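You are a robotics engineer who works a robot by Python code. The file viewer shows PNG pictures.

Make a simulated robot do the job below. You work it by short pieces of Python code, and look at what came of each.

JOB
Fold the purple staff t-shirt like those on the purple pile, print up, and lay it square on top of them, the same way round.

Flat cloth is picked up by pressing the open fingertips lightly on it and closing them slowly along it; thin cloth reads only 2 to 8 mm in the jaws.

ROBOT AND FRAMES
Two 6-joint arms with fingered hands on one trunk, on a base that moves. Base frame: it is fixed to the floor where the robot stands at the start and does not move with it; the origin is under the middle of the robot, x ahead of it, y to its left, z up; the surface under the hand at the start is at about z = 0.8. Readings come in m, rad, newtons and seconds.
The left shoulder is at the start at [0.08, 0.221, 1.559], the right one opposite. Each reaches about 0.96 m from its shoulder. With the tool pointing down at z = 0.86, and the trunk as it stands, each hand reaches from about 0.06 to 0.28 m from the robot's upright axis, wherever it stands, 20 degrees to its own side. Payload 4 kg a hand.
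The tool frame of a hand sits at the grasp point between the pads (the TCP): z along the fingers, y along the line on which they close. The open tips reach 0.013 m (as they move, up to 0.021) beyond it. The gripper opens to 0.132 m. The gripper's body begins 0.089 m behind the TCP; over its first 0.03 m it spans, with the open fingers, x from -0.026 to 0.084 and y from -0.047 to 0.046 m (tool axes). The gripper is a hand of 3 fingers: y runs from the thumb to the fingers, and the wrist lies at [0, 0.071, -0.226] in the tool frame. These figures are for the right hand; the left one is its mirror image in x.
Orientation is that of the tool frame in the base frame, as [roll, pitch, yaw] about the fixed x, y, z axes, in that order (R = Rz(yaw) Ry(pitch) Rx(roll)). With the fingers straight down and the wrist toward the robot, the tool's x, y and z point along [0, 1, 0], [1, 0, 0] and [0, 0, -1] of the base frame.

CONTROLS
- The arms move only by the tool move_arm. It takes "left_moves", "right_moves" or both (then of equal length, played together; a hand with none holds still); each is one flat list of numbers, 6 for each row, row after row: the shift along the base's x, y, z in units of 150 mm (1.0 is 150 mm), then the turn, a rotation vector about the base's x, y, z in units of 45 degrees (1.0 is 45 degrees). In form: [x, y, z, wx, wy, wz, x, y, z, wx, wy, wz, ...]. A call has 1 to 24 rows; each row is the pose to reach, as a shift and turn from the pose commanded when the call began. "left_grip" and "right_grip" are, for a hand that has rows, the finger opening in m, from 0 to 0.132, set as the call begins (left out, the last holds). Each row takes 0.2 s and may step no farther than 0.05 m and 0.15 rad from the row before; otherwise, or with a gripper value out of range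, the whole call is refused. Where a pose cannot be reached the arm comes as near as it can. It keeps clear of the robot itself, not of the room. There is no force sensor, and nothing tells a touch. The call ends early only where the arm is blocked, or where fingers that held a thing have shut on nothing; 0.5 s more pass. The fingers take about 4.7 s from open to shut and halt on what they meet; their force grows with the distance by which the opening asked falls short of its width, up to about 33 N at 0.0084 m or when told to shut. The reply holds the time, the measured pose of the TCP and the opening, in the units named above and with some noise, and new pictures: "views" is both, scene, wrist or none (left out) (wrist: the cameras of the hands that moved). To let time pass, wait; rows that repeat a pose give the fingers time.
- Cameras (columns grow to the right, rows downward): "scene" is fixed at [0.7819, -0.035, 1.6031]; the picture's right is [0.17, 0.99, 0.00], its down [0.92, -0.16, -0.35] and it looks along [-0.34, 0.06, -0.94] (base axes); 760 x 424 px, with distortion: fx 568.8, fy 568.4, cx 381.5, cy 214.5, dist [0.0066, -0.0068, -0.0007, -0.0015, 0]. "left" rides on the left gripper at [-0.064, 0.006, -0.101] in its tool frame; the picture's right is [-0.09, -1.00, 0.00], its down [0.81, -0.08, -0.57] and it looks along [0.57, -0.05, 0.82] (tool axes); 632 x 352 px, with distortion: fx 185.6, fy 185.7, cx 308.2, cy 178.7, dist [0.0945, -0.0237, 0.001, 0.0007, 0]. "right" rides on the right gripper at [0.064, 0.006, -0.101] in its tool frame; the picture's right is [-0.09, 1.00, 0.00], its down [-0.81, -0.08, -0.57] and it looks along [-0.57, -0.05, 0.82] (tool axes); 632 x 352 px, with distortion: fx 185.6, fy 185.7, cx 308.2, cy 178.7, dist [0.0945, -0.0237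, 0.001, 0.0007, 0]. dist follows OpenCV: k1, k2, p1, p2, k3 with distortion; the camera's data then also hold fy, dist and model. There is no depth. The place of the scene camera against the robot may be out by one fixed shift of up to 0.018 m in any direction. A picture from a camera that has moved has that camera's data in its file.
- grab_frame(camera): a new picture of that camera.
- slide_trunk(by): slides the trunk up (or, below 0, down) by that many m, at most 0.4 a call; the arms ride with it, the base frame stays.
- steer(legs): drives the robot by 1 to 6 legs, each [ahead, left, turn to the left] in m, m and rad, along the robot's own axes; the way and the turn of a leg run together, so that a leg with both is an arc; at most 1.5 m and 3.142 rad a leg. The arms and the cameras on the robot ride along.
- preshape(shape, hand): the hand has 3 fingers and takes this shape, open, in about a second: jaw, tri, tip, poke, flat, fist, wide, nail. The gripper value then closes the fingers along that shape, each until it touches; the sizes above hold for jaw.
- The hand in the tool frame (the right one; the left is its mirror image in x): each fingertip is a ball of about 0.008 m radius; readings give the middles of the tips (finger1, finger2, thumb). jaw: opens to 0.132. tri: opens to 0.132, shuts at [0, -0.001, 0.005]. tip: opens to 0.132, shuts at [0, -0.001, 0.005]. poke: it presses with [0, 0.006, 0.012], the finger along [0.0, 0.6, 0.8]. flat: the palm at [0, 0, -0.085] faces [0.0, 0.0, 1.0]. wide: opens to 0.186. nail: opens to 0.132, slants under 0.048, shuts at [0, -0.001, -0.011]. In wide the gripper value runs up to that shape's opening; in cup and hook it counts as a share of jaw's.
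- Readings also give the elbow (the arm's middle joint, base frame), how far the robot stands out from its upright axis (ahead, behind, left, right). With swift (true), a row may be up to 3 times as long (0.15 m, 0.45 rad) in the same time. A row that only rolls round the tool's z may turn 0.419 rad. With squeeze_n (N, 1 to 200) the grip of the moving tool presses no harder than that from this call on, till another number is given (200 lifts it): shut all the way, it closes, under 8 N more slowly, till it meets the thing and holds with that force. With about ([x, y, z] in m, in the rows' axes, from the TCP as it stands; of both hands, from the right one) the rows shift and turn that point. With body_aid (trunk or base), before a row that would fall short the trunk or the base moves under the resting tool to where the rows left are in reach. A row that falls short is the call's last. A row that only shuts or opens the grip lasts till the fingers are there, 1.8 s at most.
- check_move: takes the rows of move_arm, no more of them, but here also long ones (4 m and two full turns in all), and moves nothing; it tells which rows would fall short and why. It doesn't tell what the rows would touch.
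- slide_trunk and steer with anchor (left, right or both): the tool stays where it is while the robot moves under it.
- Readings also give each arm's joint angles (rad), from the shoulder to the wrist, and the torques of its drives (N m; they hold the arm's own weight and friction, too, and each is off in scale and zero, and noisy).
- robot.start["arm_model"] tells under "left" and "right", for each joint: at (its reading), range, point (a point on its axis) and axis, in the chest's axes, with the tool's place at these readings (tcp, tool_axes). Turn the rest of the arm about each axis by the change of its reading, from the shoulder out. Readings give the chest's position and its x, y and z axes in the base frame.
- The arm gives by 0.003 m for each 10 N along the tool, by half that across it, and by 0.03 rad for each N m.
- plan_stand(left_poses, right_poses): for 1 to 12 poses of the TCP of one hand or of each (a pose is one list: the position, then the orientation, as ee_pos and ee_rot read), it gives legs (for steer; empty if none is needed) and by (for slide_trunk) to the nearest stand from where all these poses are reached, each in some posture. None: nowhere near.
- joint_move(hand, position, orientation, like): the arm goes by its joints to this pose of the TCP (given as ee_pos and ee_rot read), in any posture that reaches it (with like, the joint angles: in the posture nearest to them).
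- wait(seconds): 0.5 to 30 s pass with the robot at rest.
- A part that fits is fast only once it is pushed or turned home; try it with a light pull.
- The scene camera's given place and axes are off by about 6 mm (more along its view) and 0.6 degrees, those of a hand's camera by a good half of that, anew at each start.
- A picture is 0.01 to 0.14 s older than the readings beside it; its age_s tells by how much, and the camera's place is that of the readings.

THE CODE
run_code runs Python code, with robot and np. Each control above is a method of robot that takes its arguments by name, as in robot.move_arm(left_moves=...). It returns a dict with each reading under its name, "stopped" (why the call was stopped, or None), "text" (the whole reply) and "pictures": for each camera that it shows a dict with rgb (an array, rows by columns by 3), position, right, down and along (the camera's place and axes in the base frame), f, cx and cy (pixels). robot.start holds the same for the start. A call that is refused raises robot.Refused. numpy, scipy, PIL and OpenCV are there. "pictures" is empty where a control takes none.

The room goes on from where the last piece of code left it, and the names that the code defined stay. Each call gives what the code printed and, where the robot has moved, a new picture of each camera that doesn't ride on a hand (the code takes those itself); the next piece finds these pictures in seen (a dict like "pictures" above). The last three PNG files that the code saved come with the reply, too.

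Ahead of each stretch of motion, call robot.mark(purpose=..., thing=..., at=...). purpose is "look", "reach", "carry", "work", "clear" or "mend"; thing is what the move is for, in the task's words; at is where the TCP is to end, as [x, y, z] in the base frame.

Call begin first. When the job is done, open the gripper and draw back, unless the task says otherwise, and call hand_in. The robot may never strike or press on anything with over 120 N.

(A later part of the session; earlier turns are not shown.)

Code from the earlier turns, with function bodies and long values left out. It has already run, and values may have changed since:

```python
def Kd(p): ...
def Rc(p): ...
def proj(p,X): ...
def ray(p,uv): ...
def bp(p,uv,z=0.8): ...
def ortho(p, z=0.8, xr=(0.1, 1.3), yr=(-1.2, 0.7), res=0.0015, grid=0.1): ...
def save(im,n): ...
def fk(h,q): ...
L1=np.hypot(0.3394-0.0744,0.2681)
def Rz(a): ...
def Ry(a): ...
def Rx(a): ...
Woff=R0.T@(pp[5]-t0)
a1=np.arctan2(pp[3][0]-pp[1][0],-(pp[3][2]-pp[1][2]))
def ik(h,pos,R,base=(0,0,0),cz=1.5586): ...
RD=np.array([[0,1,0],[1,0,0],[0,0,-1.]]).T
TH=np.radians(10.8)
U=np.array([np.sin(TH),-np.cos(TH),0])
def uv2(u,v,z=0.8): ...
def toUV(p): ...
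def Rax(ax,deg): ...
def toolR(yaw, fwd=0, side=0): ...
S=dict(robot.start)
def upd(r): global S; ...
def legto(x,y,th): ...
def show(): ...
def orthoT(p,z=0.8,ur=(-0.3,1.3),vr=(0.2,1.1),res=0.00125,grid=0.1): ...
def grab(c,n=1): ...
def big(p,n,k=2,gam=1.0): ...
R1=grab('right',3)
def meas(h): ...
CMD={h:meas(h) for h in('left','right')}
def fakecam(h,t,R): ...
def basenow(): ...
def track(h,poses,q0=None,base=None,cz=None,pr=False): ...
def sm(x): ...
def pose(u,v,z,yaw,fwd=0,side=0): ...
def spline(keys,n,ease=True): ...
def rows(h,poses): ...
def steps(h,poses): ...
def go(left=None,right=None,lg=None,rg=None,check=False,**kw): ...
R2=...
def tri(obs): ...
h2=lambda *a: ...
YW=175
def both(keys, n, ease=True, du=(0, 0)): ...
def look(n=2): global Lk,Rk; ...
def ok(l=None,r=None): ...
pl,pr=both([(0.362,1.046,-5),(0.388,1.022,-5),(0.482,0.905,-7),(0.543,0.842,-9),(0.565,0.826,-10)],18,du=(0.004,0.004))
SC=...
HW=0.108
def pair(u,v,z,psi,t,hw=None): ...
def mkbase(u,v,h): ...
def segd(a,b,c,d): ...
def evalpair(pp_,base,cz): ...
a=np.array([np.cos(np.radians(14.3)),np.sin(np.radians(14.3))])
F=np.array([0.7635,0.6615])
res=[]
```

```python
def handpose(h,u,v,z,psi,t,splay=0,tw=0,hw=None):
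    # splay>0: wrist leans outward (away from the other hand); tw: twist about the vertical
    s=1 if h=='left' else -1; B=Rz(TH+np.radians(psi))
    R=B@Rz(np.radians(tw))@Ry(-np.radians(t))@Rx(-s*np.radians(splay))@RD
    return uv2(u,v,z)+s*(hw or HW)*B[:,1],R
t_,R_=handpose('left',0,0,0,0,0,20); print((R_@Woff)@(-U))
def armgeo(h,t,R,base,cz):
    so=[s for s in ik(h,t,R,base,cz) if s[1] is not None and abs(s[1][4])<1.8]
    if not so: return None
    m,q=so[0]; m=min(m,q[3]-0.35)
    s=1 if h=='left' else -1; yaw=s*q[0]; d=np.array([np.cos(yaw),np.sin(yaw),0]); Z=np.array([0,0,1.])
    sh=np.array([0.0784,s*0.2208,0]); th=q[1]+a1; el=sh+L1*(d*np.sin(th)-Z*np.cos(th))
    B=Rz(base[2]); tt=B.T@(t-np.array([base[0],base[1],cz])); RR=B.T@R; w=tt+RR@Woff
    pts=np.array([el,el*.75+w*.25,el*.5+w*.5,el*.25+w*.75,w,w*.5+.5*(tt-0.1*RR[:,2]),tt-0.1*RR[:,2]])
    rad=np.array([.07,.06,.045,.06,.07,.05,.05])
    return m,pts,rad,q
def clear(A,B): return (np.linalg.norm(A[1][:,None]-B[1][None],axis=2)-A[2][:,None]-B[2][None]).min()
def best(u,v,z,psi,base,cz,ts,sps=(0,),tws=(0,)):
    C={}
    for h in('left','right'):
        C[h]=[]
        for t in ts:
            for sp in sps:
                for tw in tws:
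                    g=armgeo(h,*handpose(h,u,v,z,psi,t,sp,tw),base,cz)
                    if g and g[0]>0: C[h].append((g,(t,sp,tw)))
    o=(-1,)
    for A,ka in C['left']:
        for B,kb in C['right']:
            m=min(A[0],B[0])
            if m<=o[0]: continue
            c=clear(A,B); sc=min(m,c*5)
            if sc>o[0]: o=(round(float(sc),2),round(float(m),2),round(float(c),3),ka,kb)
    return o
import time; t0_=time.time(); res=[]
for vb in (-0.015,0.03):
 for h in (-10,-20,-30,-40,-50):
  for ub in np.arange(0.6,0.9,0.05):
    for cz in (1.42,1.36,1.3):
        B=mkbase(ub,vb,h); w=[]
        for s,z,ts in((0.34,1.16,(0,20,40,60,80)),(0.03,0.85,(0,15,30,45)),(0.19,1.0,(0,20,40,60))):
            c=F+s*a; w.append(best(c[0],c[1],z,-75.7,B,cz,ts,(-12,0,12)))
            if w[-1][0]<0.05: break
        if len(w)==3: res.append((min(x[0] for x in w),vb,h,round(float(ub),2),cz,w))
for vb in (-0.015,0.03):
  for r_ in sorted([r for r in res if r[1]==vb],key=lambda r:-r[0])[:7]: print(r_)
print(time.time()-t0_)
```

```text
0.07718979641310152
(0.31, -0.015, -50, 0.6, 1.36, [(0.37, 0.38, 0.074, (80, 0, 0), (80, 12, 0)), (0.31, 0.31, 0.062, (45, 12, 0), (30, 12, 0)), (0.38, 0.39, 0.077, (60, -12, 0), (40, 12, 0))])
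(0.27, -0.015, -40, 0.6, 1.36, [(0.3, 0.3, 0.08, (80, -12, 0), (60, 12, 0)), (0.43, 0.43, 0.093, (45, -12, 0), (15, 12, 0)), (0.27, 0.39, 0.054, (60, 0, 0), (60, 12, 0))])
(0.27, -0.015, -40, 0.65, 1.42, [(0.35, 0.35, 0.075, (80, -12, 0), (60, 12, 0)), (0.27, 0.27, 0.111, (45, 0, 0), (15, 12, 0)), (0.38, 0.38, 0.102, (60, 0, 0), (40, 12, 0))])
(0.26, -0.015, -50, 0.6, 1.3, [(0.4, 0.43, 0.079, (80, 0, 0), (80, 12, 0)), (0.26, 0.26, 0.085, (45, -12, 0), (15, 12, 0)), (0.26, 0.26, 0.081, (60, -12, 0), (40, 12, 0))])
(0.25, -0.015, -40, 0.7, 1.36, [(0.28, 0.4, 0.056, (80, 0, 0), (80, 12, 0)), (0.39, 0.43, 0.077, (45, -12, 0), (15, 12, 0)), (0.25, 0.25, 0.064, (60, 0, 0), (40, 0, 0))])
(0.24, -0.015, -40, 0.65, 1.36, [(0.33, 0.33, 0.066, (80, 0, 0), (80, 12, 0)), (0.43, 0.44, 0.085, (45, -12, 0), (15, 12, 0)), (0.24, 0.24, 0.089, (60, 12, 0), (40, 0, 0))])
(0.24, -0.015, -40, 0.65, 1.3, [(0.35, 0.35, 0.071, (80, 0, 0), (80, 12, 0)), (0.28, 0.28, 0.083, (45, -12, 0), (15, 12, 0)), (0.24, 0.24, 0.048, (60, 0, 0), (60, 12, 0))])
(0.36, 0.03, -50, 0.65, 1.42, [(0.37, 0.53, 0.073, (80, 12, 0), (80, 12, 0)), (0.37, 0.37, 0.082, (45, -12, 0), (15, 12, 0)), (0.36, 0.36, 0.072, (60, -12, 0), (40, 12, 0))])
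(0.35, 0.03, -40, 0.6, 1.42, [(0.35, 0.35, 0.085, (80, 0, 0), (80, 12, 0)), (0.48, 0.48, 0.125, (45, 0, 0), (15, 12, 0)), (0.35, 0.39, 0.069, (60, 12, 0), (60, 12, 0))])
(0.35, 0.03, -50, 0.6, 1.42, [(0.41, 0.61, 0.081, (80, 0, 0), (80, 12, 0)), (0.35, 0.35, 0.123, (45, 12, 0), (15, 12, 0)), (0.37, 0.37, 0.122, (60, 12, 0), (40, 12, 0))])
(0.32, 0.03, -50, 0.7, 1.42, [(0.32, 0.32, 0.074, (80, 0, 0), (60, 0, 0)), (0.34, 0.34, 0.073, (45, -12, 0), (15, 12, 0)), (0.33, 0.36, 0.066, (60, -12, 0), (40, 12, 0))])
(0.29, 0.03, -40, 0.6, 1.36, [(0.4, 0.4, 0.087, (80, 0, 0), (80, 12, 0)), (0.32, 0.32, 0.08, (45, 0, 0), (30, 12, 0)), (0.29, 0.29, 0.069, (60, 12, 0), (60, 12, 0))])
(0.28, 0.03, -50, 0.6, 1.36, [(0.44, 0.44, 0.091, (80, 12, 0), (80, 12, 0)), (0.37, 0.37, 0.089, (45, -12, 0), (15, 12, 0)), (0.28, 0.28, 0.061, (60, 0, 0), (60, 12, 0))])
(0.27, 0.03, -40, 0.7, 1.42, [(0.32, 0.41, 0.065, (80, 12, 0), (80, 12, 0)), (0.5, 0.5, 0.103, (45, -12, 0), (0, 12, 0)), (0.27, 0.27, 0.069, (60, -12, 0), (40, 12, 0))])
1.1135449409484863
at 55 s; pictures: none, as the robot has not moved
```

```python
UM,VC=0.258,0.459
res=[]
for cz in (1.48,1.45,1.42):
  for h in (20,30,40):
    for ub in np.arange(0.28,0.56,0.04):
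        B=mkbase(ub,-0.015,h)
        w=[best(UM,VC,0.815,90,B,cz,(0,),(0,)),best(UM-0.04,VC,0.93,90,B,cz,(10,20,30),(-8,0,8)),best(UM-0.12,VC,1.05,90,B,cz,(30,40,50,60),(-12,0,12)),best(UM-0.13,VC,1.18,80,B,cz,(50,60,70,80),(-12,0,12))]
        res.append((min(x[0] for x in w),cz,h,round(float(ub),2),w))
for r_ in sorted(res,key=lambda r:-r[0])[:12]: print(r_)
res=[]
for cz in (1.48,1.45,1.42):
 for h in (-35,-40,-45,-50):
  for ub in np.arange(0.58,0.78,0.04):
        B=mkbase(ub,-0.015,h); w=[]
        for s,z,ts in((0.34,1.16,(50,60,70,80)),(0.03,0.85,(25,35,45)),(0.19,1.0,(30,40,50,60))):
            c=F+s*a; w.append(best(c[0],c[1],z,-75.7,B,cz,ts,(-10,0,10)))
        res.append((min(x[0] for x in w),cz,h,round(float(ub),2),w))
for cz in (1.48,1.45,1.42):
  for r_ in sorted([r for r in res if r[1]==cz],key=lambda r:-r[0])[:3]: print(r_)
```

```text
(0.13, 1.48, 40, 0.48, [(0.18, 0.18, 0.049, (0, 0, 0), (0, 0, 0)), (0.2, 0.2, 0.054, (20, 8, 0), (30, -8, 0)), (0.16, 0.16, 0.057, (60, 12, 0), (60, 12, 0)), (0.13, 0.13, 0.047, (80, 12, 0), (70, -12, 0))])
(0.07, 1.48, 40, 0.44, [(0.21, 0.21, 0.041, (0, 0, 0), (0, 0, 0)), (0.19, 0.19, 0.051, (10, 0, 0), (30, -8, 0)), (0.13, 0.13, 0.044, (60, 12, 0), (60, 12, 0)), (0.07, 0.07, 0.094, (80, 12, 0), (80, 12, 0))])
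(0.06, 1.45, 40, 0.48, [(0.15, 0.15, 0.044, (0, 0, 0), (0, 0, 0)), (0.12, 0.12, 0.079, (10, 8, 0), (30, -8, 0)), (0.08, 0.08, 0.064, (60, 12, 0), (60, 12, 0)), (0.06, 0.06, 0.05, (80, 12, 0), (70, -12, 0))])
(0.03, 1.45, 40, 0.52, [(0.03, 0.03, 0.052, (0, 0, 0), (0, 0, 0)), (0.14, 0.14, 0.04, (30, 8, 0), (30, -8, 0)), (0.11, 0.11, 0.031, (60, 12, 0), (50, -12, 0)), (0.11, 0.11, 0.053, (80, 12, 0), (70, -12, 0))])
(0.03, 1.42, 40, 0.52, [(0.12, 0.12, 0.047, (0, 0, 0), (0, 0, 0)), (0.06, 0.06, 0.041, (30, 8, 0), (30, -8, 0)), (0.03, 0.03, 0.035, (60, 12, 0), (50, -12, 0)), (0.04, 0.04, 0.055, (80, 12, 0), (70, -12, 0))])
(0.02, 1.48, 40, 0.4, [(0.18, 0.18, 0.036, (0, 0, 0), (0, 0, 0)), (0.18, 0.18, 0.043, (20, 8, 0), (30, -8, 0)), (0.11, 0.11, 0.027, (60, 12, 0), (60, 0, 0)), (0.02, 0.02, 0.081, (80, 12, 0), (80, 12, 0))])
(0.01, 1.45, 40, 0.44, [(0.1, 0.1, 0.039, (0, 0, 0), (0, 0, 0)), (0.11, 0.11, 0.052, (10, 0, 0), (30, -8, 0)), (0.05, 0.05, 0.052, (60, 12, 0), (60, 12, 0)), (0.01, 0.01, 0.047, (80, 12, 0), (70, -12, 0))])
(-1, 1.48, 20, 0.28, [(0.07, 0.27, 0.015, (0, 0, 0), (0, 0, 0)), (0.23, 0.23, 0.053, (10, 8, 0), (30, -8, 0)), (0.04, 0.04, 0.044, (30, 12, 0), (40, -12, 0)), (-1,)])
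(-1, 1.48, 20, 0.32, [(0.14, 0.29, 0.028, (0, 0, 0), (0, 0, 0)), (0.23, 0.23, 0.059, (10, 8, 0), (30, -8, 0)), (0.02, 0.02, 0.106, (30, 12, 0), (60, 12, 0)), (-1,)])
(-1, 1.48, 20, 0.36, [(0.19, 0.19, 0.039, (0, 0, 0), (0, 0, 0)), (0.24, 0.24, 0.065, (10, 8, 0), (30, -8, 0)), (0.01, 0.01, 0.052, (30, 12, 0), (40, -12, 0)), (-1,)])
(-1, 1.48, 20, 0.4, [(-1,), (0.26, 0.26, 0.07, (10, 8, 0), (30, -8, 0)), (0.04, 0.04, 0.034, (60, 12, 0), (60, 12, 0)), (-1,)])
(-1, 1.48, 20, 0.44, [(-1,), (0.28, 0.28, 0.075, (10, 8, 0), (30, -8, 0)), (0.08, 0.08, 0.016, (60, 12, 0), (40, 12, 0)), (-1,)])
(-1, 1.48, -35, 0.58, [(-1,), (0.05, 0.05, 0.07, (45, -10, 0), (25, 10, 0)), (-1,)])
(-1, 1.48, -35, 0.62, [(-1,), (0.01, 0.01, 0.049, (35, -10, 0), (25, 10, 0)), (0.3, 0.3, 0.097, (60, -10, 0), (30, 10, 0))])
(-1, 1.48, -35, 0.66, [(0.12, 0.12, 0.068, (80, -10, 0), (50, 0, 0)), (-1,), (0.43, 0.43, 0.093, (60, -10, 0), (30, 10, 0))])
(0.26, 1.45, -35, 0.66, [(0.26, 0.26, 0.072, (80, -10, 0), (50, 0, 0)), (0.26, 0.26, 0.078, (45, 0, 0), (25, 10, 0)), (0.35, 0.35, 0.072, (50, -10, 0), (30, 10, 0))])
(0.17, 1.45, -35, 0.7, [(0.3, 0.3, 0.069, (80, -10, 0), (60, 10, 0)), (0.17, 0.17, 0.046, (35, 0, 0), (25, 10, 0)), (0.4, 0.4, 0.085, (60, 0, 0), (40, 10, 0))])
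(0.03, 1.45, -40, 0.62, [(0.22, 0.22, 0.052, (80, -10, 0), (70, 10, 0)), (0.03, 0.03, 0.053, (45, 0, 0), (35, 10, 0)), (0.41, 0.41, 0.099, (60, -10, 0), (30, 10, 0))])
(0.29, 1.42, -40, 0.62, [(0.32, 0.32, 0.103, (80, -10, 0), (50, 10, 0)), (0.29, 0.29, 0.082, (45, 0, 0), (25, 10, 0)), (0.38, 0.38, 0.099, (60, 0, 0), (40, 10, 0))])
(0.27, 1.42, -35, 0.66, [(0.27, 0.27, 0.072, (80, -10, 0), (60, 10, 0)), (0.36, 0.44, 0.073, (45, 0, 0), (25, 10, 0)), (0.32, 0.32, 0.075, (50, 0, 0), (40, 10, 0))])
(0.26, 1.42, -35, 0.7, [(0.26, 0.26, 0.071, (80, 0, 0), (70, 10, 0)), (0.28, 0.37, 0.056, (45, 0, 0), (25, 10, 0)), (0.32, 0.32, 0.088, (60, 0, 0), (40, 10, 0))])
at 55 s; pictures: none, as the robot has not moved
```

```python
res=[]
for cz in (1.5,1.46,1.43):
 for vb in (-0.015,-0.06,-0.11):
  for h in (20,30,40,50):
    for ub in np.arange(0.24,0.6,0.04):
        B=mkbase(ub,vb,h)
        w=[best(UM,VC,0.815,90,B,cz,(0,),(0,4))]
        if w[0][0]<0.12: continue
        w+=[best(UM-0.04,VC,0.93,90,B,cz,(10,20,30),(-8,0,8)),best(UM-0.13,VC+0.01,1.05,88,B,cz,(30,40,50,60),(-12,0,12)),best(UM-0.17,VC+0.07,1.18,60,B,cz,(50,60,70,80),(-12,0,12))]
        res.append((min(x[0] for x in w),cz,vb,h,round(float(ub),2),w))
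for cz in (1.5,1.46,1.43):
  for r_ in sorted([r for r in res if r[1]==cz],key=lambda r:-r[0])[:6]: print(r_)
```

```text
(0.24, 1.5, -0.06, 50, 0.44, [(0.26, 0.32, 0.053, (0, 4, 0), (0, 0, 0)), (0.26, 0.26, 0.064, (10, 8, 0), (30, -8, 0)), (0.24, 0.24, 0.06, (50, 12, 0), (60, 0, 0)), (0.49, 0.49, 0.107, (80, 12, 0), (80, 0, 0))])
(0.23, 1.5, -0.015, 50, 0.48, [(0.26, 0.26, 0.06, (0, 0, 0), (0, 4, 0)), (0.23, 0.23, 0.053, (10, 0, 0), (30, -8, 0)), (0.26, 0.28, 0.053, (60, 12, 0), (60, 0, 0)), (0.5, 0.5, 0.118, (80, 12, 0), (80, 0, 0))])
(0.23, 1.5, -0.06, 50, 0.4, [(0.25, 0.28, 0.05, (0, 4, 0), (0, 4, 0)), (0.26, 0.26, 0.058, (10, 8, 0), (30, -8, 0)), (0.23, 0.23, 0.045, (50, 12, 0), (60, 0, 0)), (0.45, 0.45, 0.101, (80, 12, 0), (80, 0, 0))])
(0.21, 1.5, -0.015, 40, 0.44, [(0.29, 0.29, 0.059, (0, 4, 0), (0, 0, 0)), (0.24, 0.24, 0.048, (20, 8, 0), (30, -8, 0)), (0.21, 0.21, 0.049, (60, 12, 0), (60, 12, 0)), (0.43, 0.43, 0.116, (80, 12, 0), (80, 0, 0))])
(0.19, 1.5, -0.015, 50, 0.44, [(0.21, 0.21, 0.054, (0, 4, 0), (0, 0, 0)), (0.23, 0.23, 0.047, (10, 0, 0), (30, -8, 0)), (0.19, 0.19, 0.049, (50, 12, 0), (60, -12, 0)), (0.47, 0.47, 0.112, (80, 12, 0), (80, 0, 0))])
(0.18, 1.5, -0.015, 50, 0.4, [(0.2, 0.2, 0.042, (0, 4, 0), (0, 0, 0)), (0.23, 0.23, 0.063, (10, 8, 0), (30, -8, 0)), (0.18, 0.18, 0.043, (50, 12, 0), (60, -12, 0)), (0.42, 0.42, 0.105, (80, 12, 0), (80, 0, 0))])
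(0.2, 1.46, -0.11, 50, 0.44, [(0.21, 0.28, 0.042, (0, 4, 0), (0, 0, 0)), (0.21, 0.21, 0.06, (10, 8, 0), (30, -8, 0)), (0.2, 0.2, 0.055, (50, 12, 0), (60, 0, 0)), (0.41, 0.41, 0.105, (80, 12, 0), (80, 0, 0))])
(0.17, 1.46, -0.11, 50, 0.4, [(0.17, 0.27, 0.035, (0, 4, 0), (0, 4, 0)), (0.2, 0.2, 0.055, (10, 8, 0), (30, -8, 0)), (0.19, 0.19, 0.043, (50, 12, 0), (60, 0, 0)), (0.37, 0.37, 0.1, (80, 12, 0), (80, 0, 0))])
(0.16, 1.46, -0.06, 50, 0.48, [(0.22, 0.22, 0.054, (0, 0, 0), (0, 4, 0)), (0.16, 0.16, 0.046, (20, 8, 0), (30, -8, 0)), (0.22, 0.22, 0.046, (60, 12, 0), (60, 0, 0)), (0.42, 0.42, 0.115, (80, 12, 0), (80, 0, 0))])
(0.15, 1.46, -0.06, 50, 0.44, [(0.17, 0.17, 0.041, (0, 4, 0), (0, 0, 0)), (0.15, 0.15, 0.041, (20, 8, 0), (30, -8, 0)), (0.17, 0.2, 0.033, (60, 12, 0), (60, 0, 0)), (0.38, 0.38, 0.11, (80, 12, 0), (80, 0, 0))])
(0.14, 1.46, -0.06, 40, 0.44, [(0.26, 0.26, 0.053, (0, 4, 0), (0, 0, 0)), (0.18, 0.18, 0.044, (20, 8, 0), (30, -8, 0)), (0.14, 0.14, 0.042, (60, 12, 0), (60, 12, 0)), (0.36, 0.36, 0.075, (80, 12, 0), (80, -12, 0))])
(0.13, 1.46, -0.015, 40, 0.48, [(0.21, 0.21, 0.075, (0, 4, 0), (0, 4, 0)), (0.15, 0.15, 0.079, (10, 8, 0), (30, -8, 0)), (0.13, 0.13, 0.069, (60, 12, 0), (60, 12, 0)), (0.36, 0.36, 0.076, (80, 12, 0), (80, -12, 0))])
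(0.14, 1.43, -0.11, 50, 0.48, [(0.23, 0.24, 0.047, (0, 4, 0), (0, 0, 0)), (0.14, 0.14, 0.042, (20, 8, 0), (30, -8, 0)), (0.18, 0.21, 0.036, (60, 12, 0), (60, 0, 0)), (0.38, 0.38, 0.111, (80, 12, 0), (80, 0, 0))])
(0.13, 1.43, -0.11, 50, 0.44, [(0.2, 0.2, 0.041, (0, 4, 0), (0, 4, 0)), (0.13, 0.13, 0.039, (10, 0, 0), (30, -8, 0)), (0.13, 0.13, 0.064, (50, 12, 0), (60, 0, 0)), (0.35, 0.39, 0.069, (80, 12, 0), (80, -12, 0))])
(0.1, 1.43, -0.06, 50, 0.52, [(0.18, 0.18, 0.071, (0, 4, 0), (0, 4, 0)), (0.1, 0.1, 0.054, (10, 0, 0), (30, -8, 0)), (0.17, 0.17, 0.04, (60, 12, 0), (60, -12, 0)), (0.39, 0.39, 0.121, (80, 12, 0), (80, 0, 0))])
(0.1, 1.43, -0.11, 40, 0.4, [(0.22, 0.22, 0.043, (0, 4, 0), (0, 4, 0)), (0.15, 0.15, 0.031, (20, 8, 0), (30, -8, 0)), (0.1, 0.11, 0.02, (60, 12, 0), (60, 12, 0)), (0.31, 0.31, 0.105, (80, 12, 0), (80, 0, 0))])
(0.09, 1.43, -0.06, 40, 0.48, [(0.21, 0.21, 0.056, (0, 4, 0), (0, 0, 0)), (0.12, 0.12, 0.074, (10, 8, 0), (30, -8, 0)), (0.09, 0.09, 0.059, (60, 12, 0), (60, 12, 0)), (0.32, 0.32, 0.076, (80, 12, 0), (80, -12, 0))])
(0.08, 1.43, -0.015, 40, 0.52, [(0.16, 0.16, 0.063, (0, 4, 0), (0, 0, 0)), (0.09, 0.09, 0.059, (20, 8, 0), (30, -8, 0)), (0.08, 0.08, 0.038, (60, 12, 0), (50, -12, 0)), (0.31, 0.31, 0.076, (80, 12, 0), (80, -12, 0))])
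at 55 s; pictures: none, as the robot has not moved
```

```python
vs=[0.569,0.574,0.579,0.584,0.589,0.593,0.597,0.599,0.599]
zs=[0.826,0.826,0.826,0.826,0.827,0.829,0.834,0.846,0.862]
fw=[-9,-8,-6.5,-5,-3.5,-2,-1,0,0]
pl=[pose(-0.041,v,z,YW,f) for v,z,f in zip(vs,zs,fw)]; pr=[pose(0.565,v,z,-YW,f) for v,z,f in zip(vs,zs,fw)]
B2=(0.46,-0.075,48); CZ2=1.46
def torel(u,v,Bf,Bt):
    d=np.array([u-Bf[0],v-Bf[1]]); a_=np.radians(Bt[2]-Bf[2]); c,s=np.cos(a_),np.sin(a_)
    return Bt[0]+c*d[0]-s*d[1],Bt[1]+s*d[0]+c*d[1]
B1=(0.253,-0.002,-0.3)
eL=torel(UM,VC-HW,B2,B1); eR=torel(UM,VC+HW,B2,B1); print(eL,eR)
kl=[(-0.041,0.599,0.862,YW,0,0),(0.03,0.57,0.92,150,3,0),(0.25,0.49,0.955,95,8,0),(*eL,0.96,41.7,0,4)]
kr=[(0.565,0.599,0.862,-YW,0,0),(0.57,0.60,0.915,-135,4,0),(0.585,0.60,0.945,-40,18,0),(0.59,0.59,0.955,5,14,0),(*eR,0.96,41.7,0,0)]
ql_=spline(kl,29,False); qr_=spline(kr,29,False)
print(track('left',pl+ql_)[0].round(2),track('right',pr+qr_)[0].round(2),steps('left',pl+ql_),steps('right',pr+qr_))
if ok(pl+ql_[:9],pr+qr_[:9]):
    robot.mark(purpose='clear',thing='purple staff t-shirt, far fold',at=qr_[8][0].tolist())
    go(left=pl+ql_[:9],right=pr+qr_[:9],lg=0.06,rg=0.06); show(); look()
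    SC=grab('scene',3); save(orthoT(SC,0.808,(-0.2,0.7),(0.2,0.8),0.0007,0.05),'os.png')
```

```text
(np.float64(0.4366913340133959), np.float64(0.4322090439044068)) (np.float64(0.5979651813870404), np.float64(0.5758988005097487))
[0.25 0.26 0.28 0.29 0.31 0.32 0.33 0.31 0.28 0.37 0.44 0.51 0.57 0.63 0.68 0.74 0.78 0.83 0.87 0.9  0.89 0.87 0.85 0.83 0.8  0.78 0.75 0.72 0.69 0.65 0.62 0.59 0.55 0.52 0.49 0.46 0.44 0.41] [0.31 0.32 0.34 0.36 0.37 0.39 0.39 0.38 0.34 0.54 0.72 0.87 0.99 0.9  0.82 0.74 0.66 0.59 0.52 0.45 0.39 0.34 0.29 0.25 0.21 0.17 0.14 0.11 0.08 0.06 0.05 0.04 0.04 0.04 0.04 0.05 0.07 0.08] (np.float64(0.02115213641084968), 0.08131022066807654) (np.float64(0.016000000000000014), 0.13617987710695528)
left err mm [ 0.2 -0.4 -0.3] rad 0.004 w 0.0607
right err mm [-0.6 -0.4 -0.4] rad 0.009 w 0.0602
left uvz [0.091 0.547] 0.9354 rot [-3.079, 0.064, -2.19] w 0.0607 q [-0.01, 0.037, 0.0, 1.562, 0.557, -1.047, 2.18] tq [0.64, 8.27, 0.43, 6.48, 0.44, 0.16, 0.04]
right uvz [0.575 0.599] 0.9271 rot [-3.089, -0.141, -0.116] w 0.0602 q [0.342, 0.33, 0.0, 1.154, 0.764, -1.433, 1.377] tq [0.9, 14.65, -0.82, 7.09, 0.44, -0.14, 0.01]
base uv [ 0.253 -0.002] hd -0.3 chest [0.0504, -0.2482, 1.5586] t 59.9
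at 60 s; pictures: scene, r.png, l.png, os.png
```

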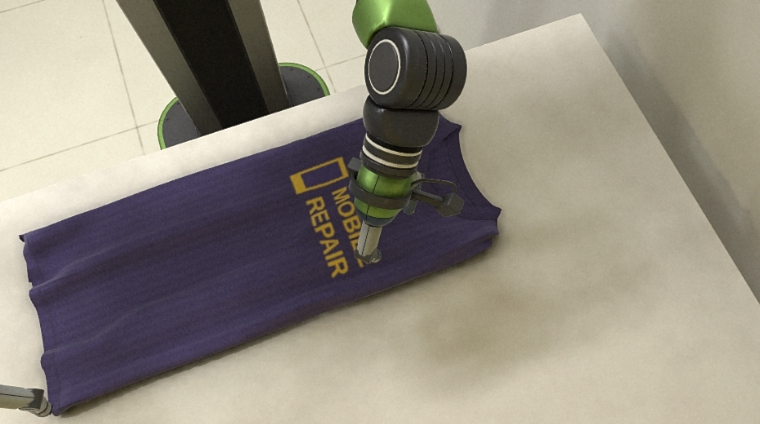

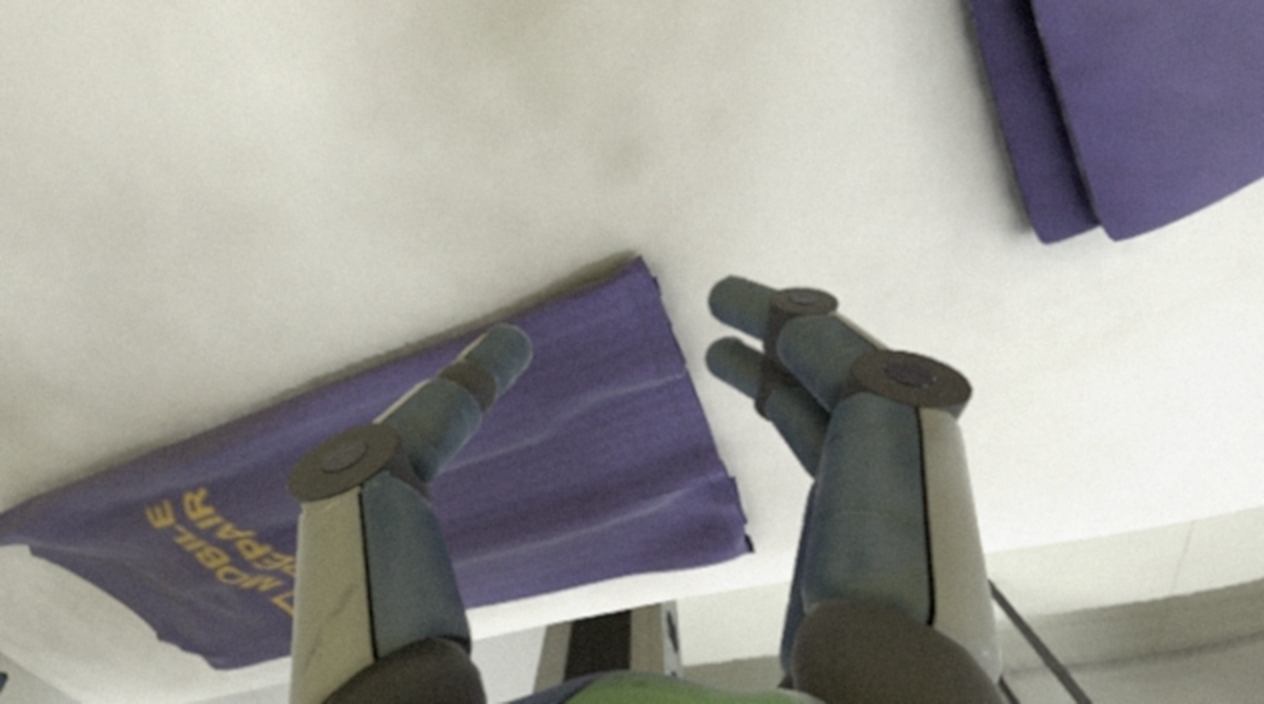

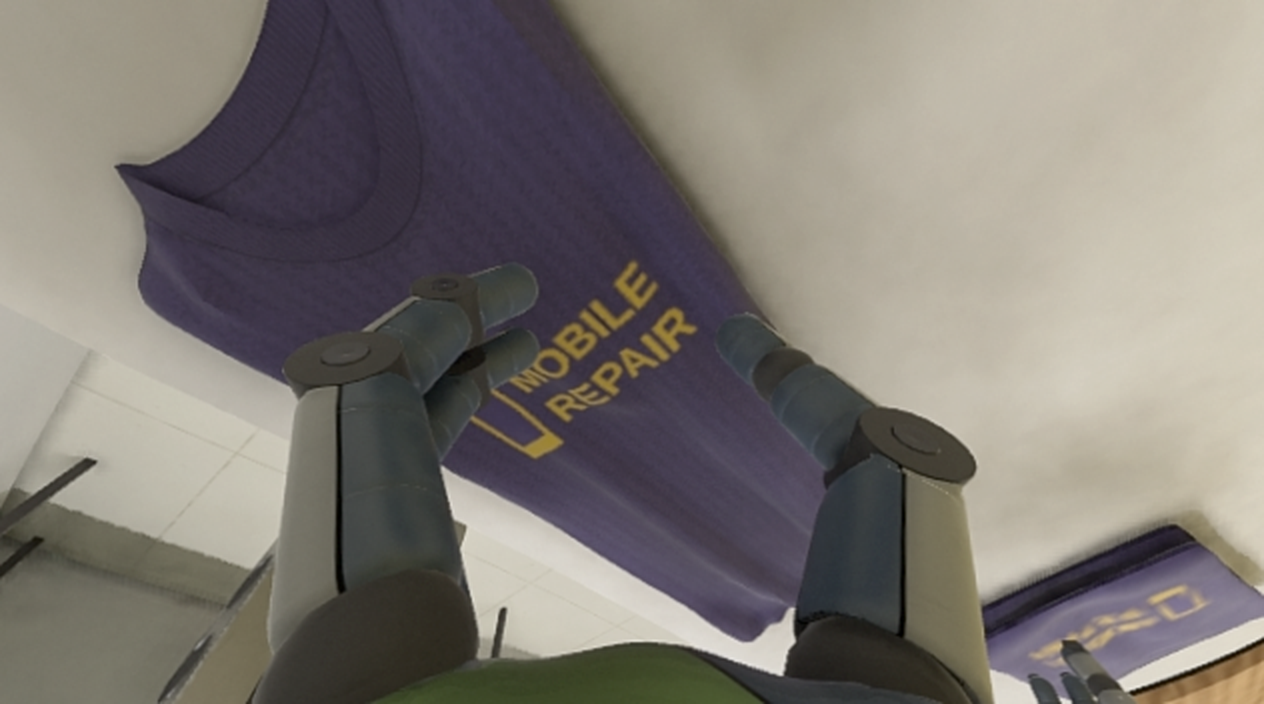

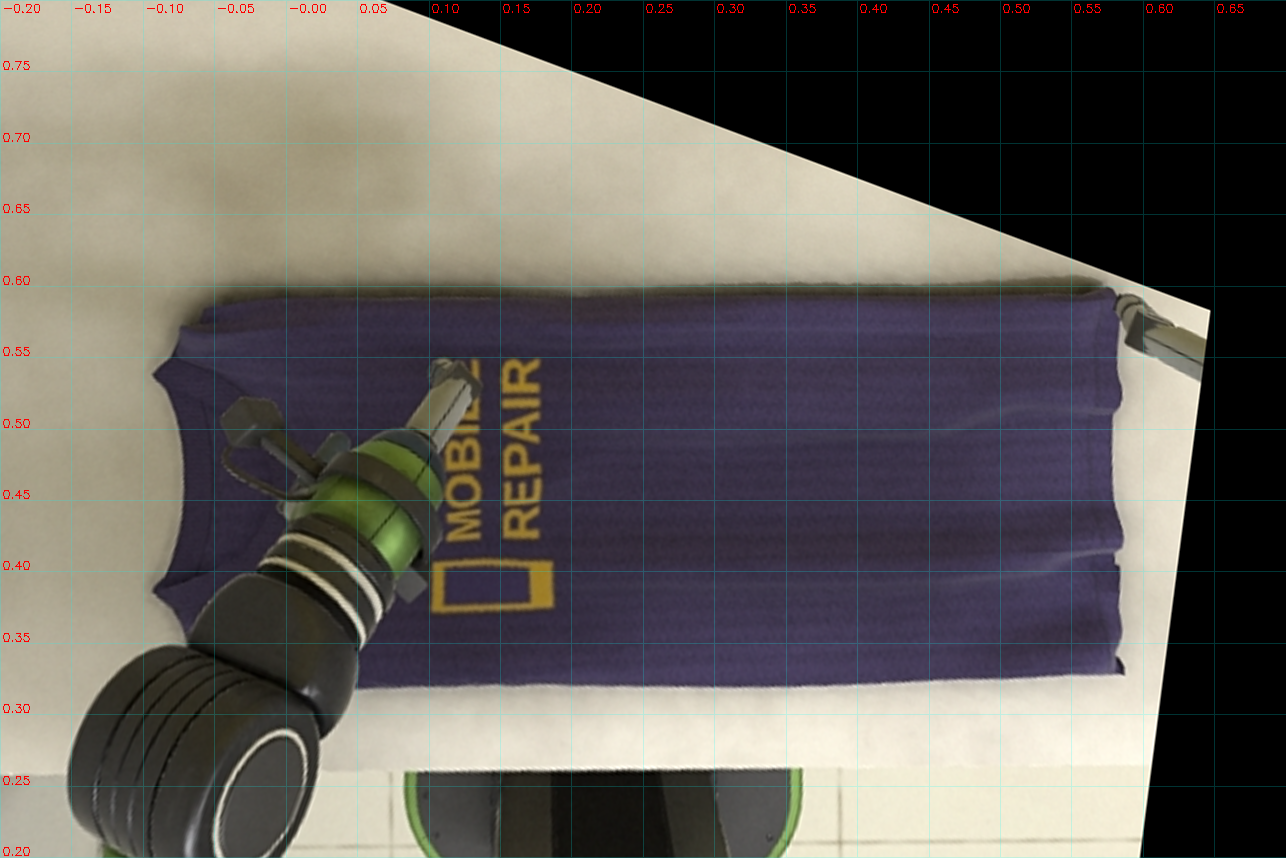

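```python
print('legs on floor',toUV(bp(Lk,[h2(92,462),h2(40,540),h2(503,608)],0.0)).round(2).tolist(), toUV(bp(Rk,[h2(992,585)],0.0)).round(2).tolist())
R5,L5=Rk,Lk
print('top near fold corner',tri([(R5,h2(1113,241)),(R2,h2(421,246)),(R1,h2(580,541))]))
print('low near fold corner',tri([(R5,h2(1043,244)),(R2,h2(418,216)),(R1,h2(579,516))]))
print('phone on pile',tri([(R2,h2(641,284)),(R1,h2(773,541))]), tri([(R2,h2(675,281)),(L5,h2(1192,586))]))
print('phone on strip',tri([(L5,h2(531,459)),(SC,np.array([299.5,193.5]))]))
a_=orthoT(R5,0.823,(0.5,0.95),(0.35,0.8),0.0007,0.05); b_=orthoT(R2,0.823,(0.5,0.95),(0.35,0.8),0.0007,0.05)
save(np.hstack([a_,b_]),'o.png')
print(ok(ql_[9:],qr_[9:]))
```

```text
legs on floor [[-0.29, -1.27], [-0.28, -1.82], [1.3, -1.19]] [[1.3, -1.2]]
top near fold corner (array([0.793, 0.527, 0.83 ]), [[6.7, -2.6], [-0.6, -2.5], [-0.5, -0.1]])
low near fold corner (array([0.781, 0.526, 0.81 ]), [[4.9, -2.1], [-0.6, -2.3], [-0.4, -0.1]])
phone on pile (array([0.812, 0.727, 0.827]), [[-0.2, -0.1], [0.3, 0.2]]) (array([0.805, 0.771, 0.831]), [[2.1, 1.1], [-3.8, -0.7]])
phone on strip (array([0.176, 0.409, 0.83 ]), [[6.4, -2.6], [1.6, -6.6]])
True
at 60 s; pictures: scene, o.png
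```

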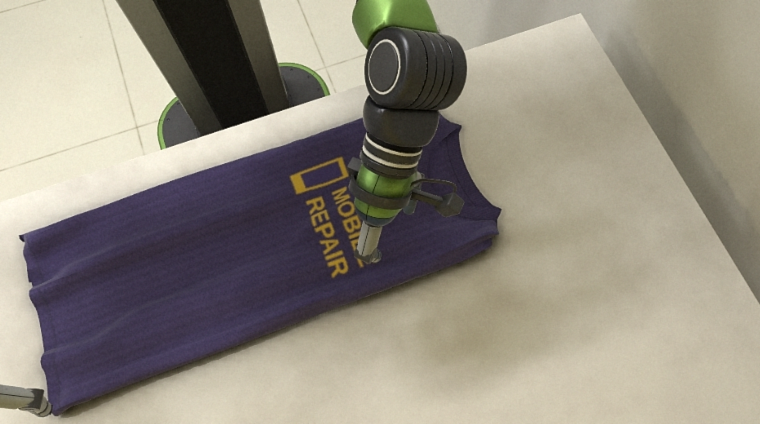

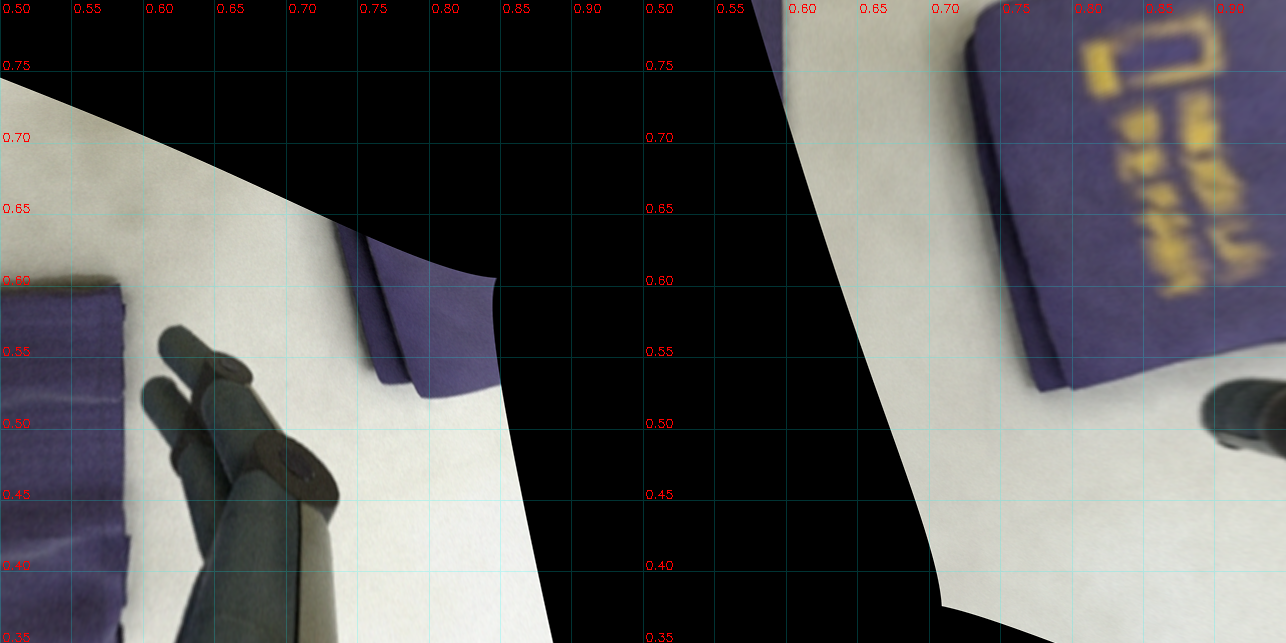

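```python
robot.mark(purpose='reach',thing='purple staff t-shirt, mid-line at both side edges',at=uv2(UM,VC+HW,0.817).tolist())
go(left=ql_[9:],right=qr_[9:])
b=mkbase(*B2); upd(robot.steer(legs=[legto(*b)])); show()
if not S['stopped']:
    upd(robot.slide_trunk(by=CZ2-S['chest position'][2])); show()
for h in CMD: CMD[h]=meas(h)
look(); SC=grab('scene',2)
save(np.hstack([orthoT(Lk,0.81,(0.0,0.5),(0.2,0.75),0.0008,0.05),orthoT(Rk,0.81,(0.0,0.5),(0.2,0.75),0.0008,0.05)]),'o.png')
```

```text
left err mm [ 0.1 -0.7 -0.3] rad 0.002 w 0.0607
right err mm [-0.1 -0.7 -0.5] rad 0.006 w 0.0602
left uvz [0.259 0.351] 0.9595 rot [-3.091, 0.051, -2.961] w 0.0607 q [-0.695, 0.415, 0.0, 1.126, 0.745, -1.606, 1.412] tq [-0.09, 12.62, 0.48, 6.52, 0.59, -0.17, 0.06]
right uvz [0.261 0.567] 0.959 rot [-3.136, -0.002, -2.962] w 0.0602 q [0.127, 0.508, 0.0, 0.99, -0.555, -1.941, -0.949] tq [1.44, 17.13, -0.87, 6.58, -0.48, -0.52, -0.03]
base uv [ 0.458 -0.073] hd 47.5 chest [0.0142, -0.4589, 1.5586] t 67.5
left uvz [0.26  0.351] 0.8617 rot [-3.093, 0.051, -2.963] w 0.0607 q [-0.696, 0.415, 0.0, 1.127, 0.745, -1.606, 1.414] tq [0.47, 13.52, 0.39, 6.05, 0.66, -0.08, 0.01]
right uvz [0.262 0.566] 0.8614 rot [-3.136, -0.002, -2.964] w 0.0602 q [0.129, 0.508, 0.0, 0.991, -0.555, -1.943, -0.951] tq [0.75, 17.87, -0.73, 6.24, -0.4, -0.35, 0.04]
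base uv [ 0.458 -0.073] hd 47.5 chest [0.0133, -0.4603, 1.4599] t 69.4
at 69 s; pictures: scene, r.png, l.png, o.png
```

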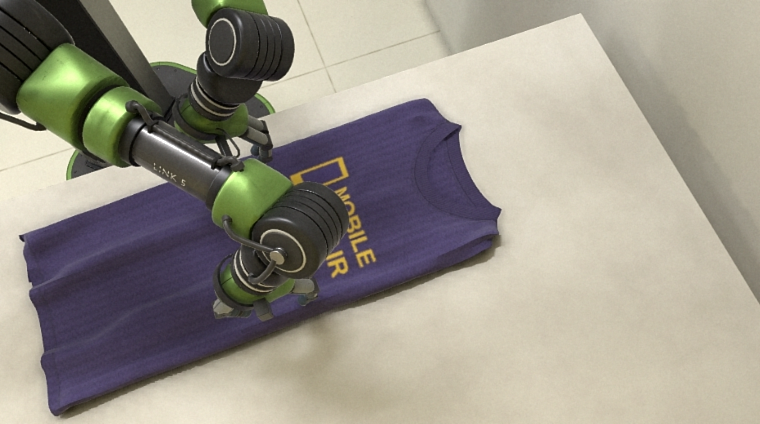

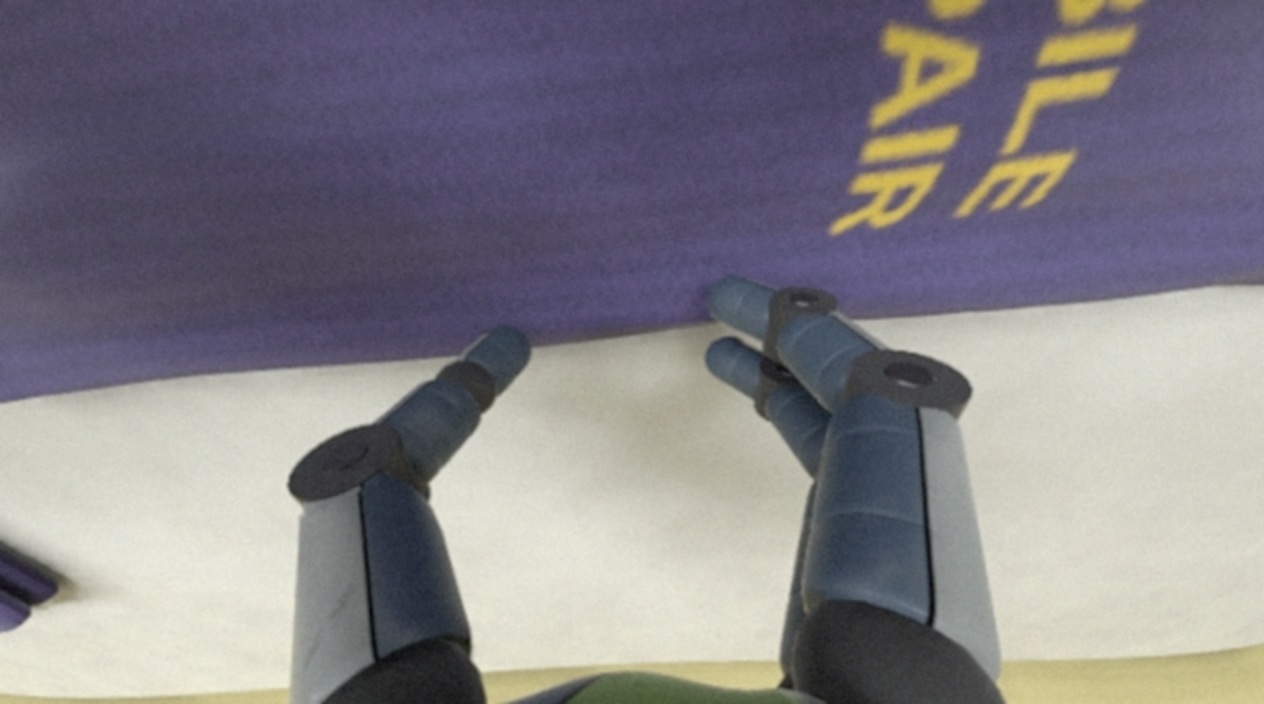

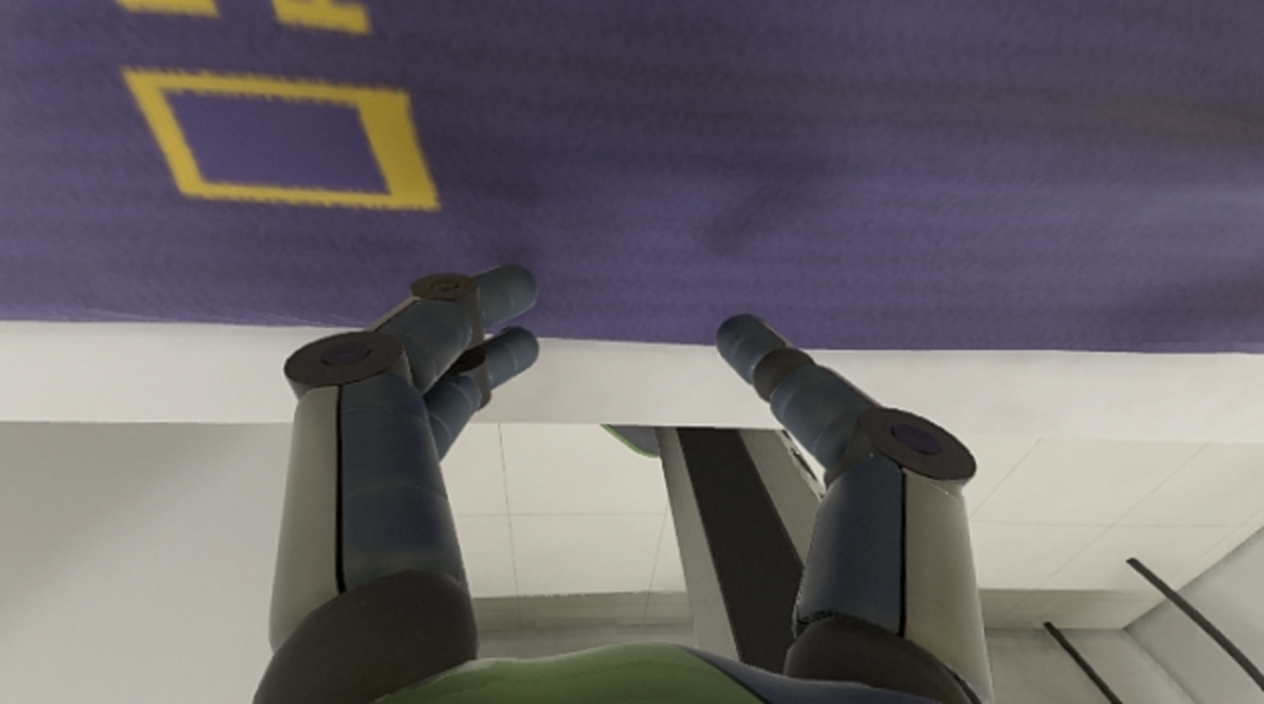

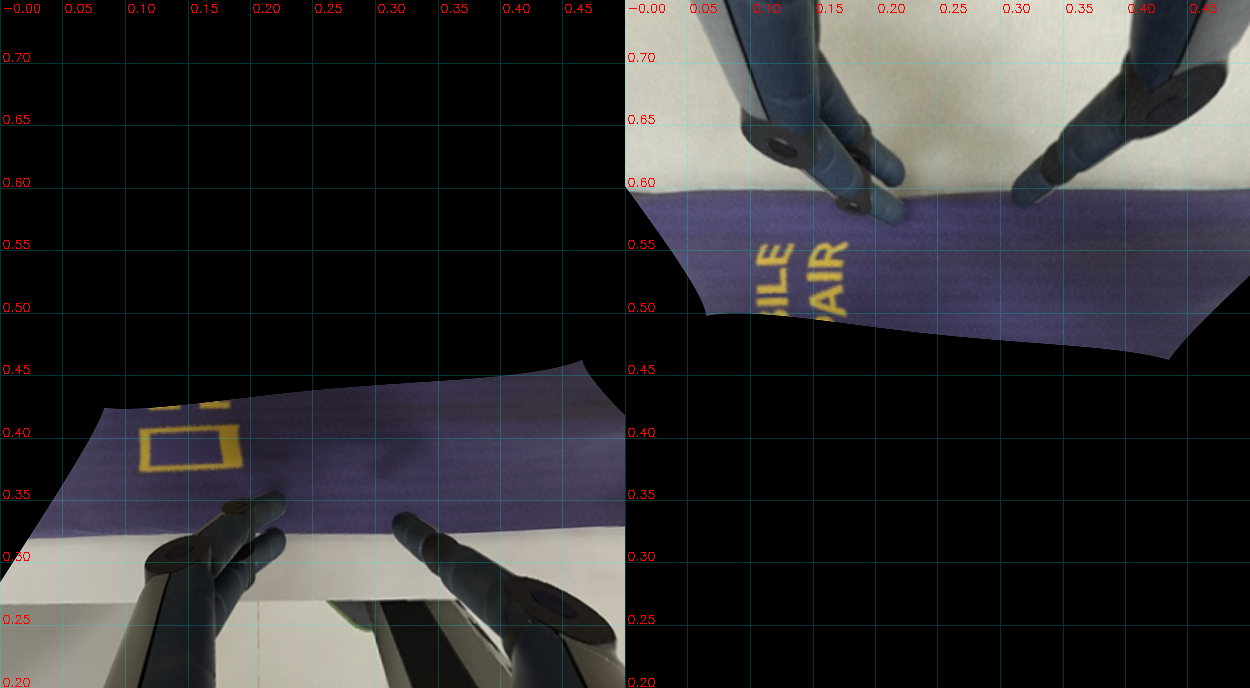

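```python
from scipy.interpolate import PchipInterpolator
HW=0.107
def path2(keys,n,ease=True,hw=None):
    # keys: u,v,z,psi, tl,sl, tr,sr [,twl,twr]
    k=np.array([list(x)+[0]*(10-len(x)) for x in keys],float); d=np.diff(k,axis=0)
    ds=np.maximum(np.linalg.norm(d[:,:3],axis=1)/.03,np.maximum(np.linalg.norm(d[:,[3,4,5]],axis=1),np.linalg.norm(d[:,[3,6,7]],axis=1))/7.0)+1e-6
    s=np.r_[0,np.cumsum(ds)]; s/=s[-1]; x=np.arange(1,n+1)/n
    if ease: x=0.65*x+0.35*sm(x)
    K=PchipInterpolator(s,k)(x)
    return [handpose('left',*r[:4],r[4],r[5],r[8],hw) for r in K],[handpose('right',*r[:4],r[6],r[7],r[9],hw) for r in K],K
def evalpath(pl,pr,B,cz):
    o=[]
    for l,r in zip(pl,pr):
        A=armgeo('left',*l,B,cz); C=armgeo('right',*r,B,cz)
        o.append((A[0] if A else -1,C[0] if C else -1,clear(A,C) if A and C else -1))
    return np.array(o)
Bn,czn=basenow()
for (u,v,z,psi,ts) in ((0.235,0.459,0.90,90,(5,10,15,20,25)),(0.17,0.459,0.99,90,(20,30,40,50)),(0.10,0.459,1.07,90,(40,50,60,70)),(0.04,0.46,1.14,86,(50,60,70,80)),(0.0,0.47,1.19,72,(60,70,80)),(0.0,0.47,1.19,60,(60,70,80))):
    print((u,v,z,psi),best(u,v,z,psi,Bn,czn,ts,(-8,0,8)),best(u,v,z,psi,Bn,czn,ts,(0,)))
LK=[(0.259,0.459,0.8145,90,0,2,0,0),(0.255,0.459,0.85,90,3,3,5,0),(0.232,0.459,0.91,90,14,5,20,-2),(0.17,0.459,0.99,90,36,7,42,-2),(0.10,0.459,1.07,90,58,8,60,0),(0.04,0.461,1.14,86,70,8,70,0),(0.0,0.47,1.19,70,72,5,70,0)]
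pl,pr,K=path2(LK,24); E=evalpath(pl,pr,Bn,czn); print(E.T.round(2))
print(go(left=pl,right=pr,check=True)['text'][:700])
```

```text
(0.235, 0.459, 0.9, 90) (0.2, 0.2, 0.041, (15, 8, 0), (25, -8, 0)) (0.15, 0.15, 0.063, (5, 0, 0), (25, 0, 0))
(0.17, 0.459, 0.99, 90) (0.19, 0.19, 0.053, (40, 8, 0), (50, 0, 0)) (0.13, 0.13, 0.036, (40, 0, 0), (50, 0, 0))
(0.1, 0.459, 1.07, 90) (0.12, 0.12, 0.027, (60, 8, 0), (60, -8, 0)) (0.05, 0.05, 0.039, (60, 0, 0), (70, 0, 0))
(0.04, 0.46, 1.14, 86) (0.23, 0.23, 0.059, (80, 8, 0), (80, 8, 0)) (0.16, 0.16, 0.033, (80, 0, 0), (80, 0, 0))
(0.0, 0.47, 1.19, 72) (0.31, 0.31, 0.066, (80, 8, 0), (80, -8, 0)) (0.25, 0.25, 0.061, (80, 0, 0), (80, 0, 0))
(0.0, 0.47, 1.19, 60) (0.4, 0.4, 0.105, (80, 8, 0), (80, 0, 0)) (0.35, 0.35, 0.074, (80, 0, 0), (80, 0, 0))
[[0.5  0.47 0.43 0.4  0.36 0.32 0.29 0.25 0.22 0.18 0.16 0.14 0.12 0.11 0.11 0.1  0.1  0.11 0.12 0.12 0.13 0.14 0.15 0.16]
 [0.19 0.15 0.12 0.1  0.1  0.09 0.09 0.09 0.1  0.12 0.13 0.15 0.17 0.19 0.21 0.23 0.25 0.28 0.29 0.28 0.27 0.25 0.24 0.23]
 [0.04 0.04 0.04 0.04 0.04 0.04 0.04 0.04 0.04 0.04 0.04 0.04 0.04 0.04 0.05 0.05 0.05 0.06 0.06 0.07 0.07 0.08 0.08 0.08]]
every row is in reach
left fingertips at the last pose, as now bent (base frame): [[0.37, 0.12, 1.225], [0.347, 0.125, 1.224], [0.355, 0.098, 1.151]]
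right fingertips at the last pose, as now bent (base frame): [[0.558, 0.091, 1.224], [0.582, 0.087, 1.224], [0.565, 0.062, 1.152]]
at 69 s; pictures: scene
```

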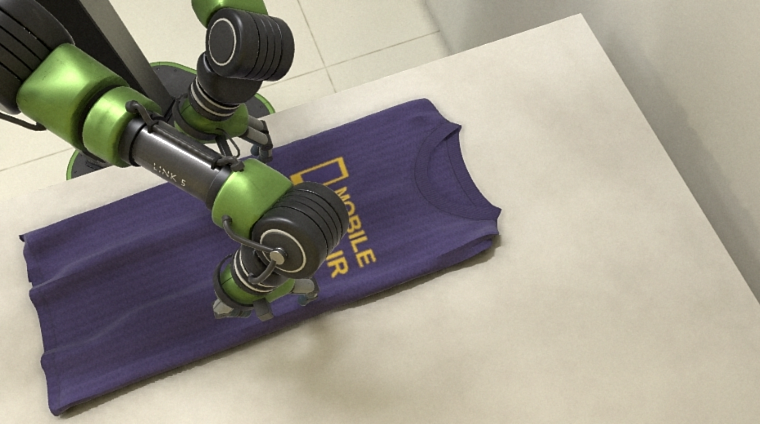

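```python
zs=[0.85,0.835,0.825,0.8195,0.816,0.8145]
pl=[handpose('left',0.259,0.459,z,90,0,s)  for z,s in zip(zs,(3.5,2.5,2,1.5,1.5,1.5))]; pr=[handpose('right',0.259,0.459,z,90,0,0) for z in zs]
if ok(pl,pr):
    go(left=pl,right=pr); show()
    ez=[S[h+'_ee_pos'][2]-0.8145 for h in('left','right')]; print(ez)
    if min(ez)>0.0022 and max(ez)<0.0065:
        go(left=pl[-1:]*2,right=pr[-1:]*2,lg=0.0,rg=0.0); show(); print(S['left_fingertips'],S['right_fingertips'])
look()
```

```text
left err mm [-0.2  0.5  2.4] rad 0.007 w 0.0607
right err mm [0.2 0.6 3. ] rad 0.008 w 0.0601
left uvz [0.259 0.352] 0.8169 rot [3.136, 0.031, -2.953] w 0.0607 q [-0.717, 0.463, 0.0, 0.929, 0.695, -1.477, 1.353] tq [-0.7, 11.28, 0.32, 4.42, 0.52, -0.04, -0.04]
right uvz [0.259 0.566] 0.8175 rot [3.135, 0.004, -2.953] w 0.0601 q [0.126, 0.56, 0.0, 0.771, -0.525, -1.785, -0.862] tq [1.39, 15.43, -0.61, 4.16, -0.12, 0.0, 0.11]
base uv [ 0.458 -0.073] hd 47.5 chest [0.0118, -0.4609, 1.4602] t 70.8
[0.0023999999999999577, 0.0030000000000000027]
left err mm [0.8 1.  2.6] rad 0.004 w 0.0047
right err mm [0.8 1.8 3.1] rad 0.008 w 0.0069
left uvz [0.258 0.353] 0.8171 rot [-3.142, 0.03, -2.953] w 0.0047 q [-0.714, 0.468, 0.0, 0.923, 0.698, -1.48, 1.349] tq [0.31, 10.46, 0.43, 4.4, 0.42, -0.21, 0.1]
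right uvz [0.257 0.567] 0.8176 rot [3.135, 0.004, -2.953] w 0.0069 q [0.126, 0.562, 0.0, 0.77, -0.524, -1.785, -0.862] tq [1.8, 13.68, -0.81, 4.18, -0.37, -0.31, -0.02]
base uv [ 0.458 -0.073] hd 47.5 chest [0.0122, -0.4605, 1.4599] t 74.6
[[-0.0122, 0.0122, 0.0053], [0.0117, 0.012, 0.006], [-0.0006, -0.0081, 0.0041]] [[0.0119, 0.0069, 0.0038], [-0.0122, 0.0091, 0.0058], [-0.0005, -0.0119, 0.0025]]
at 76 s; pictures: scene, r.png, l.png
```

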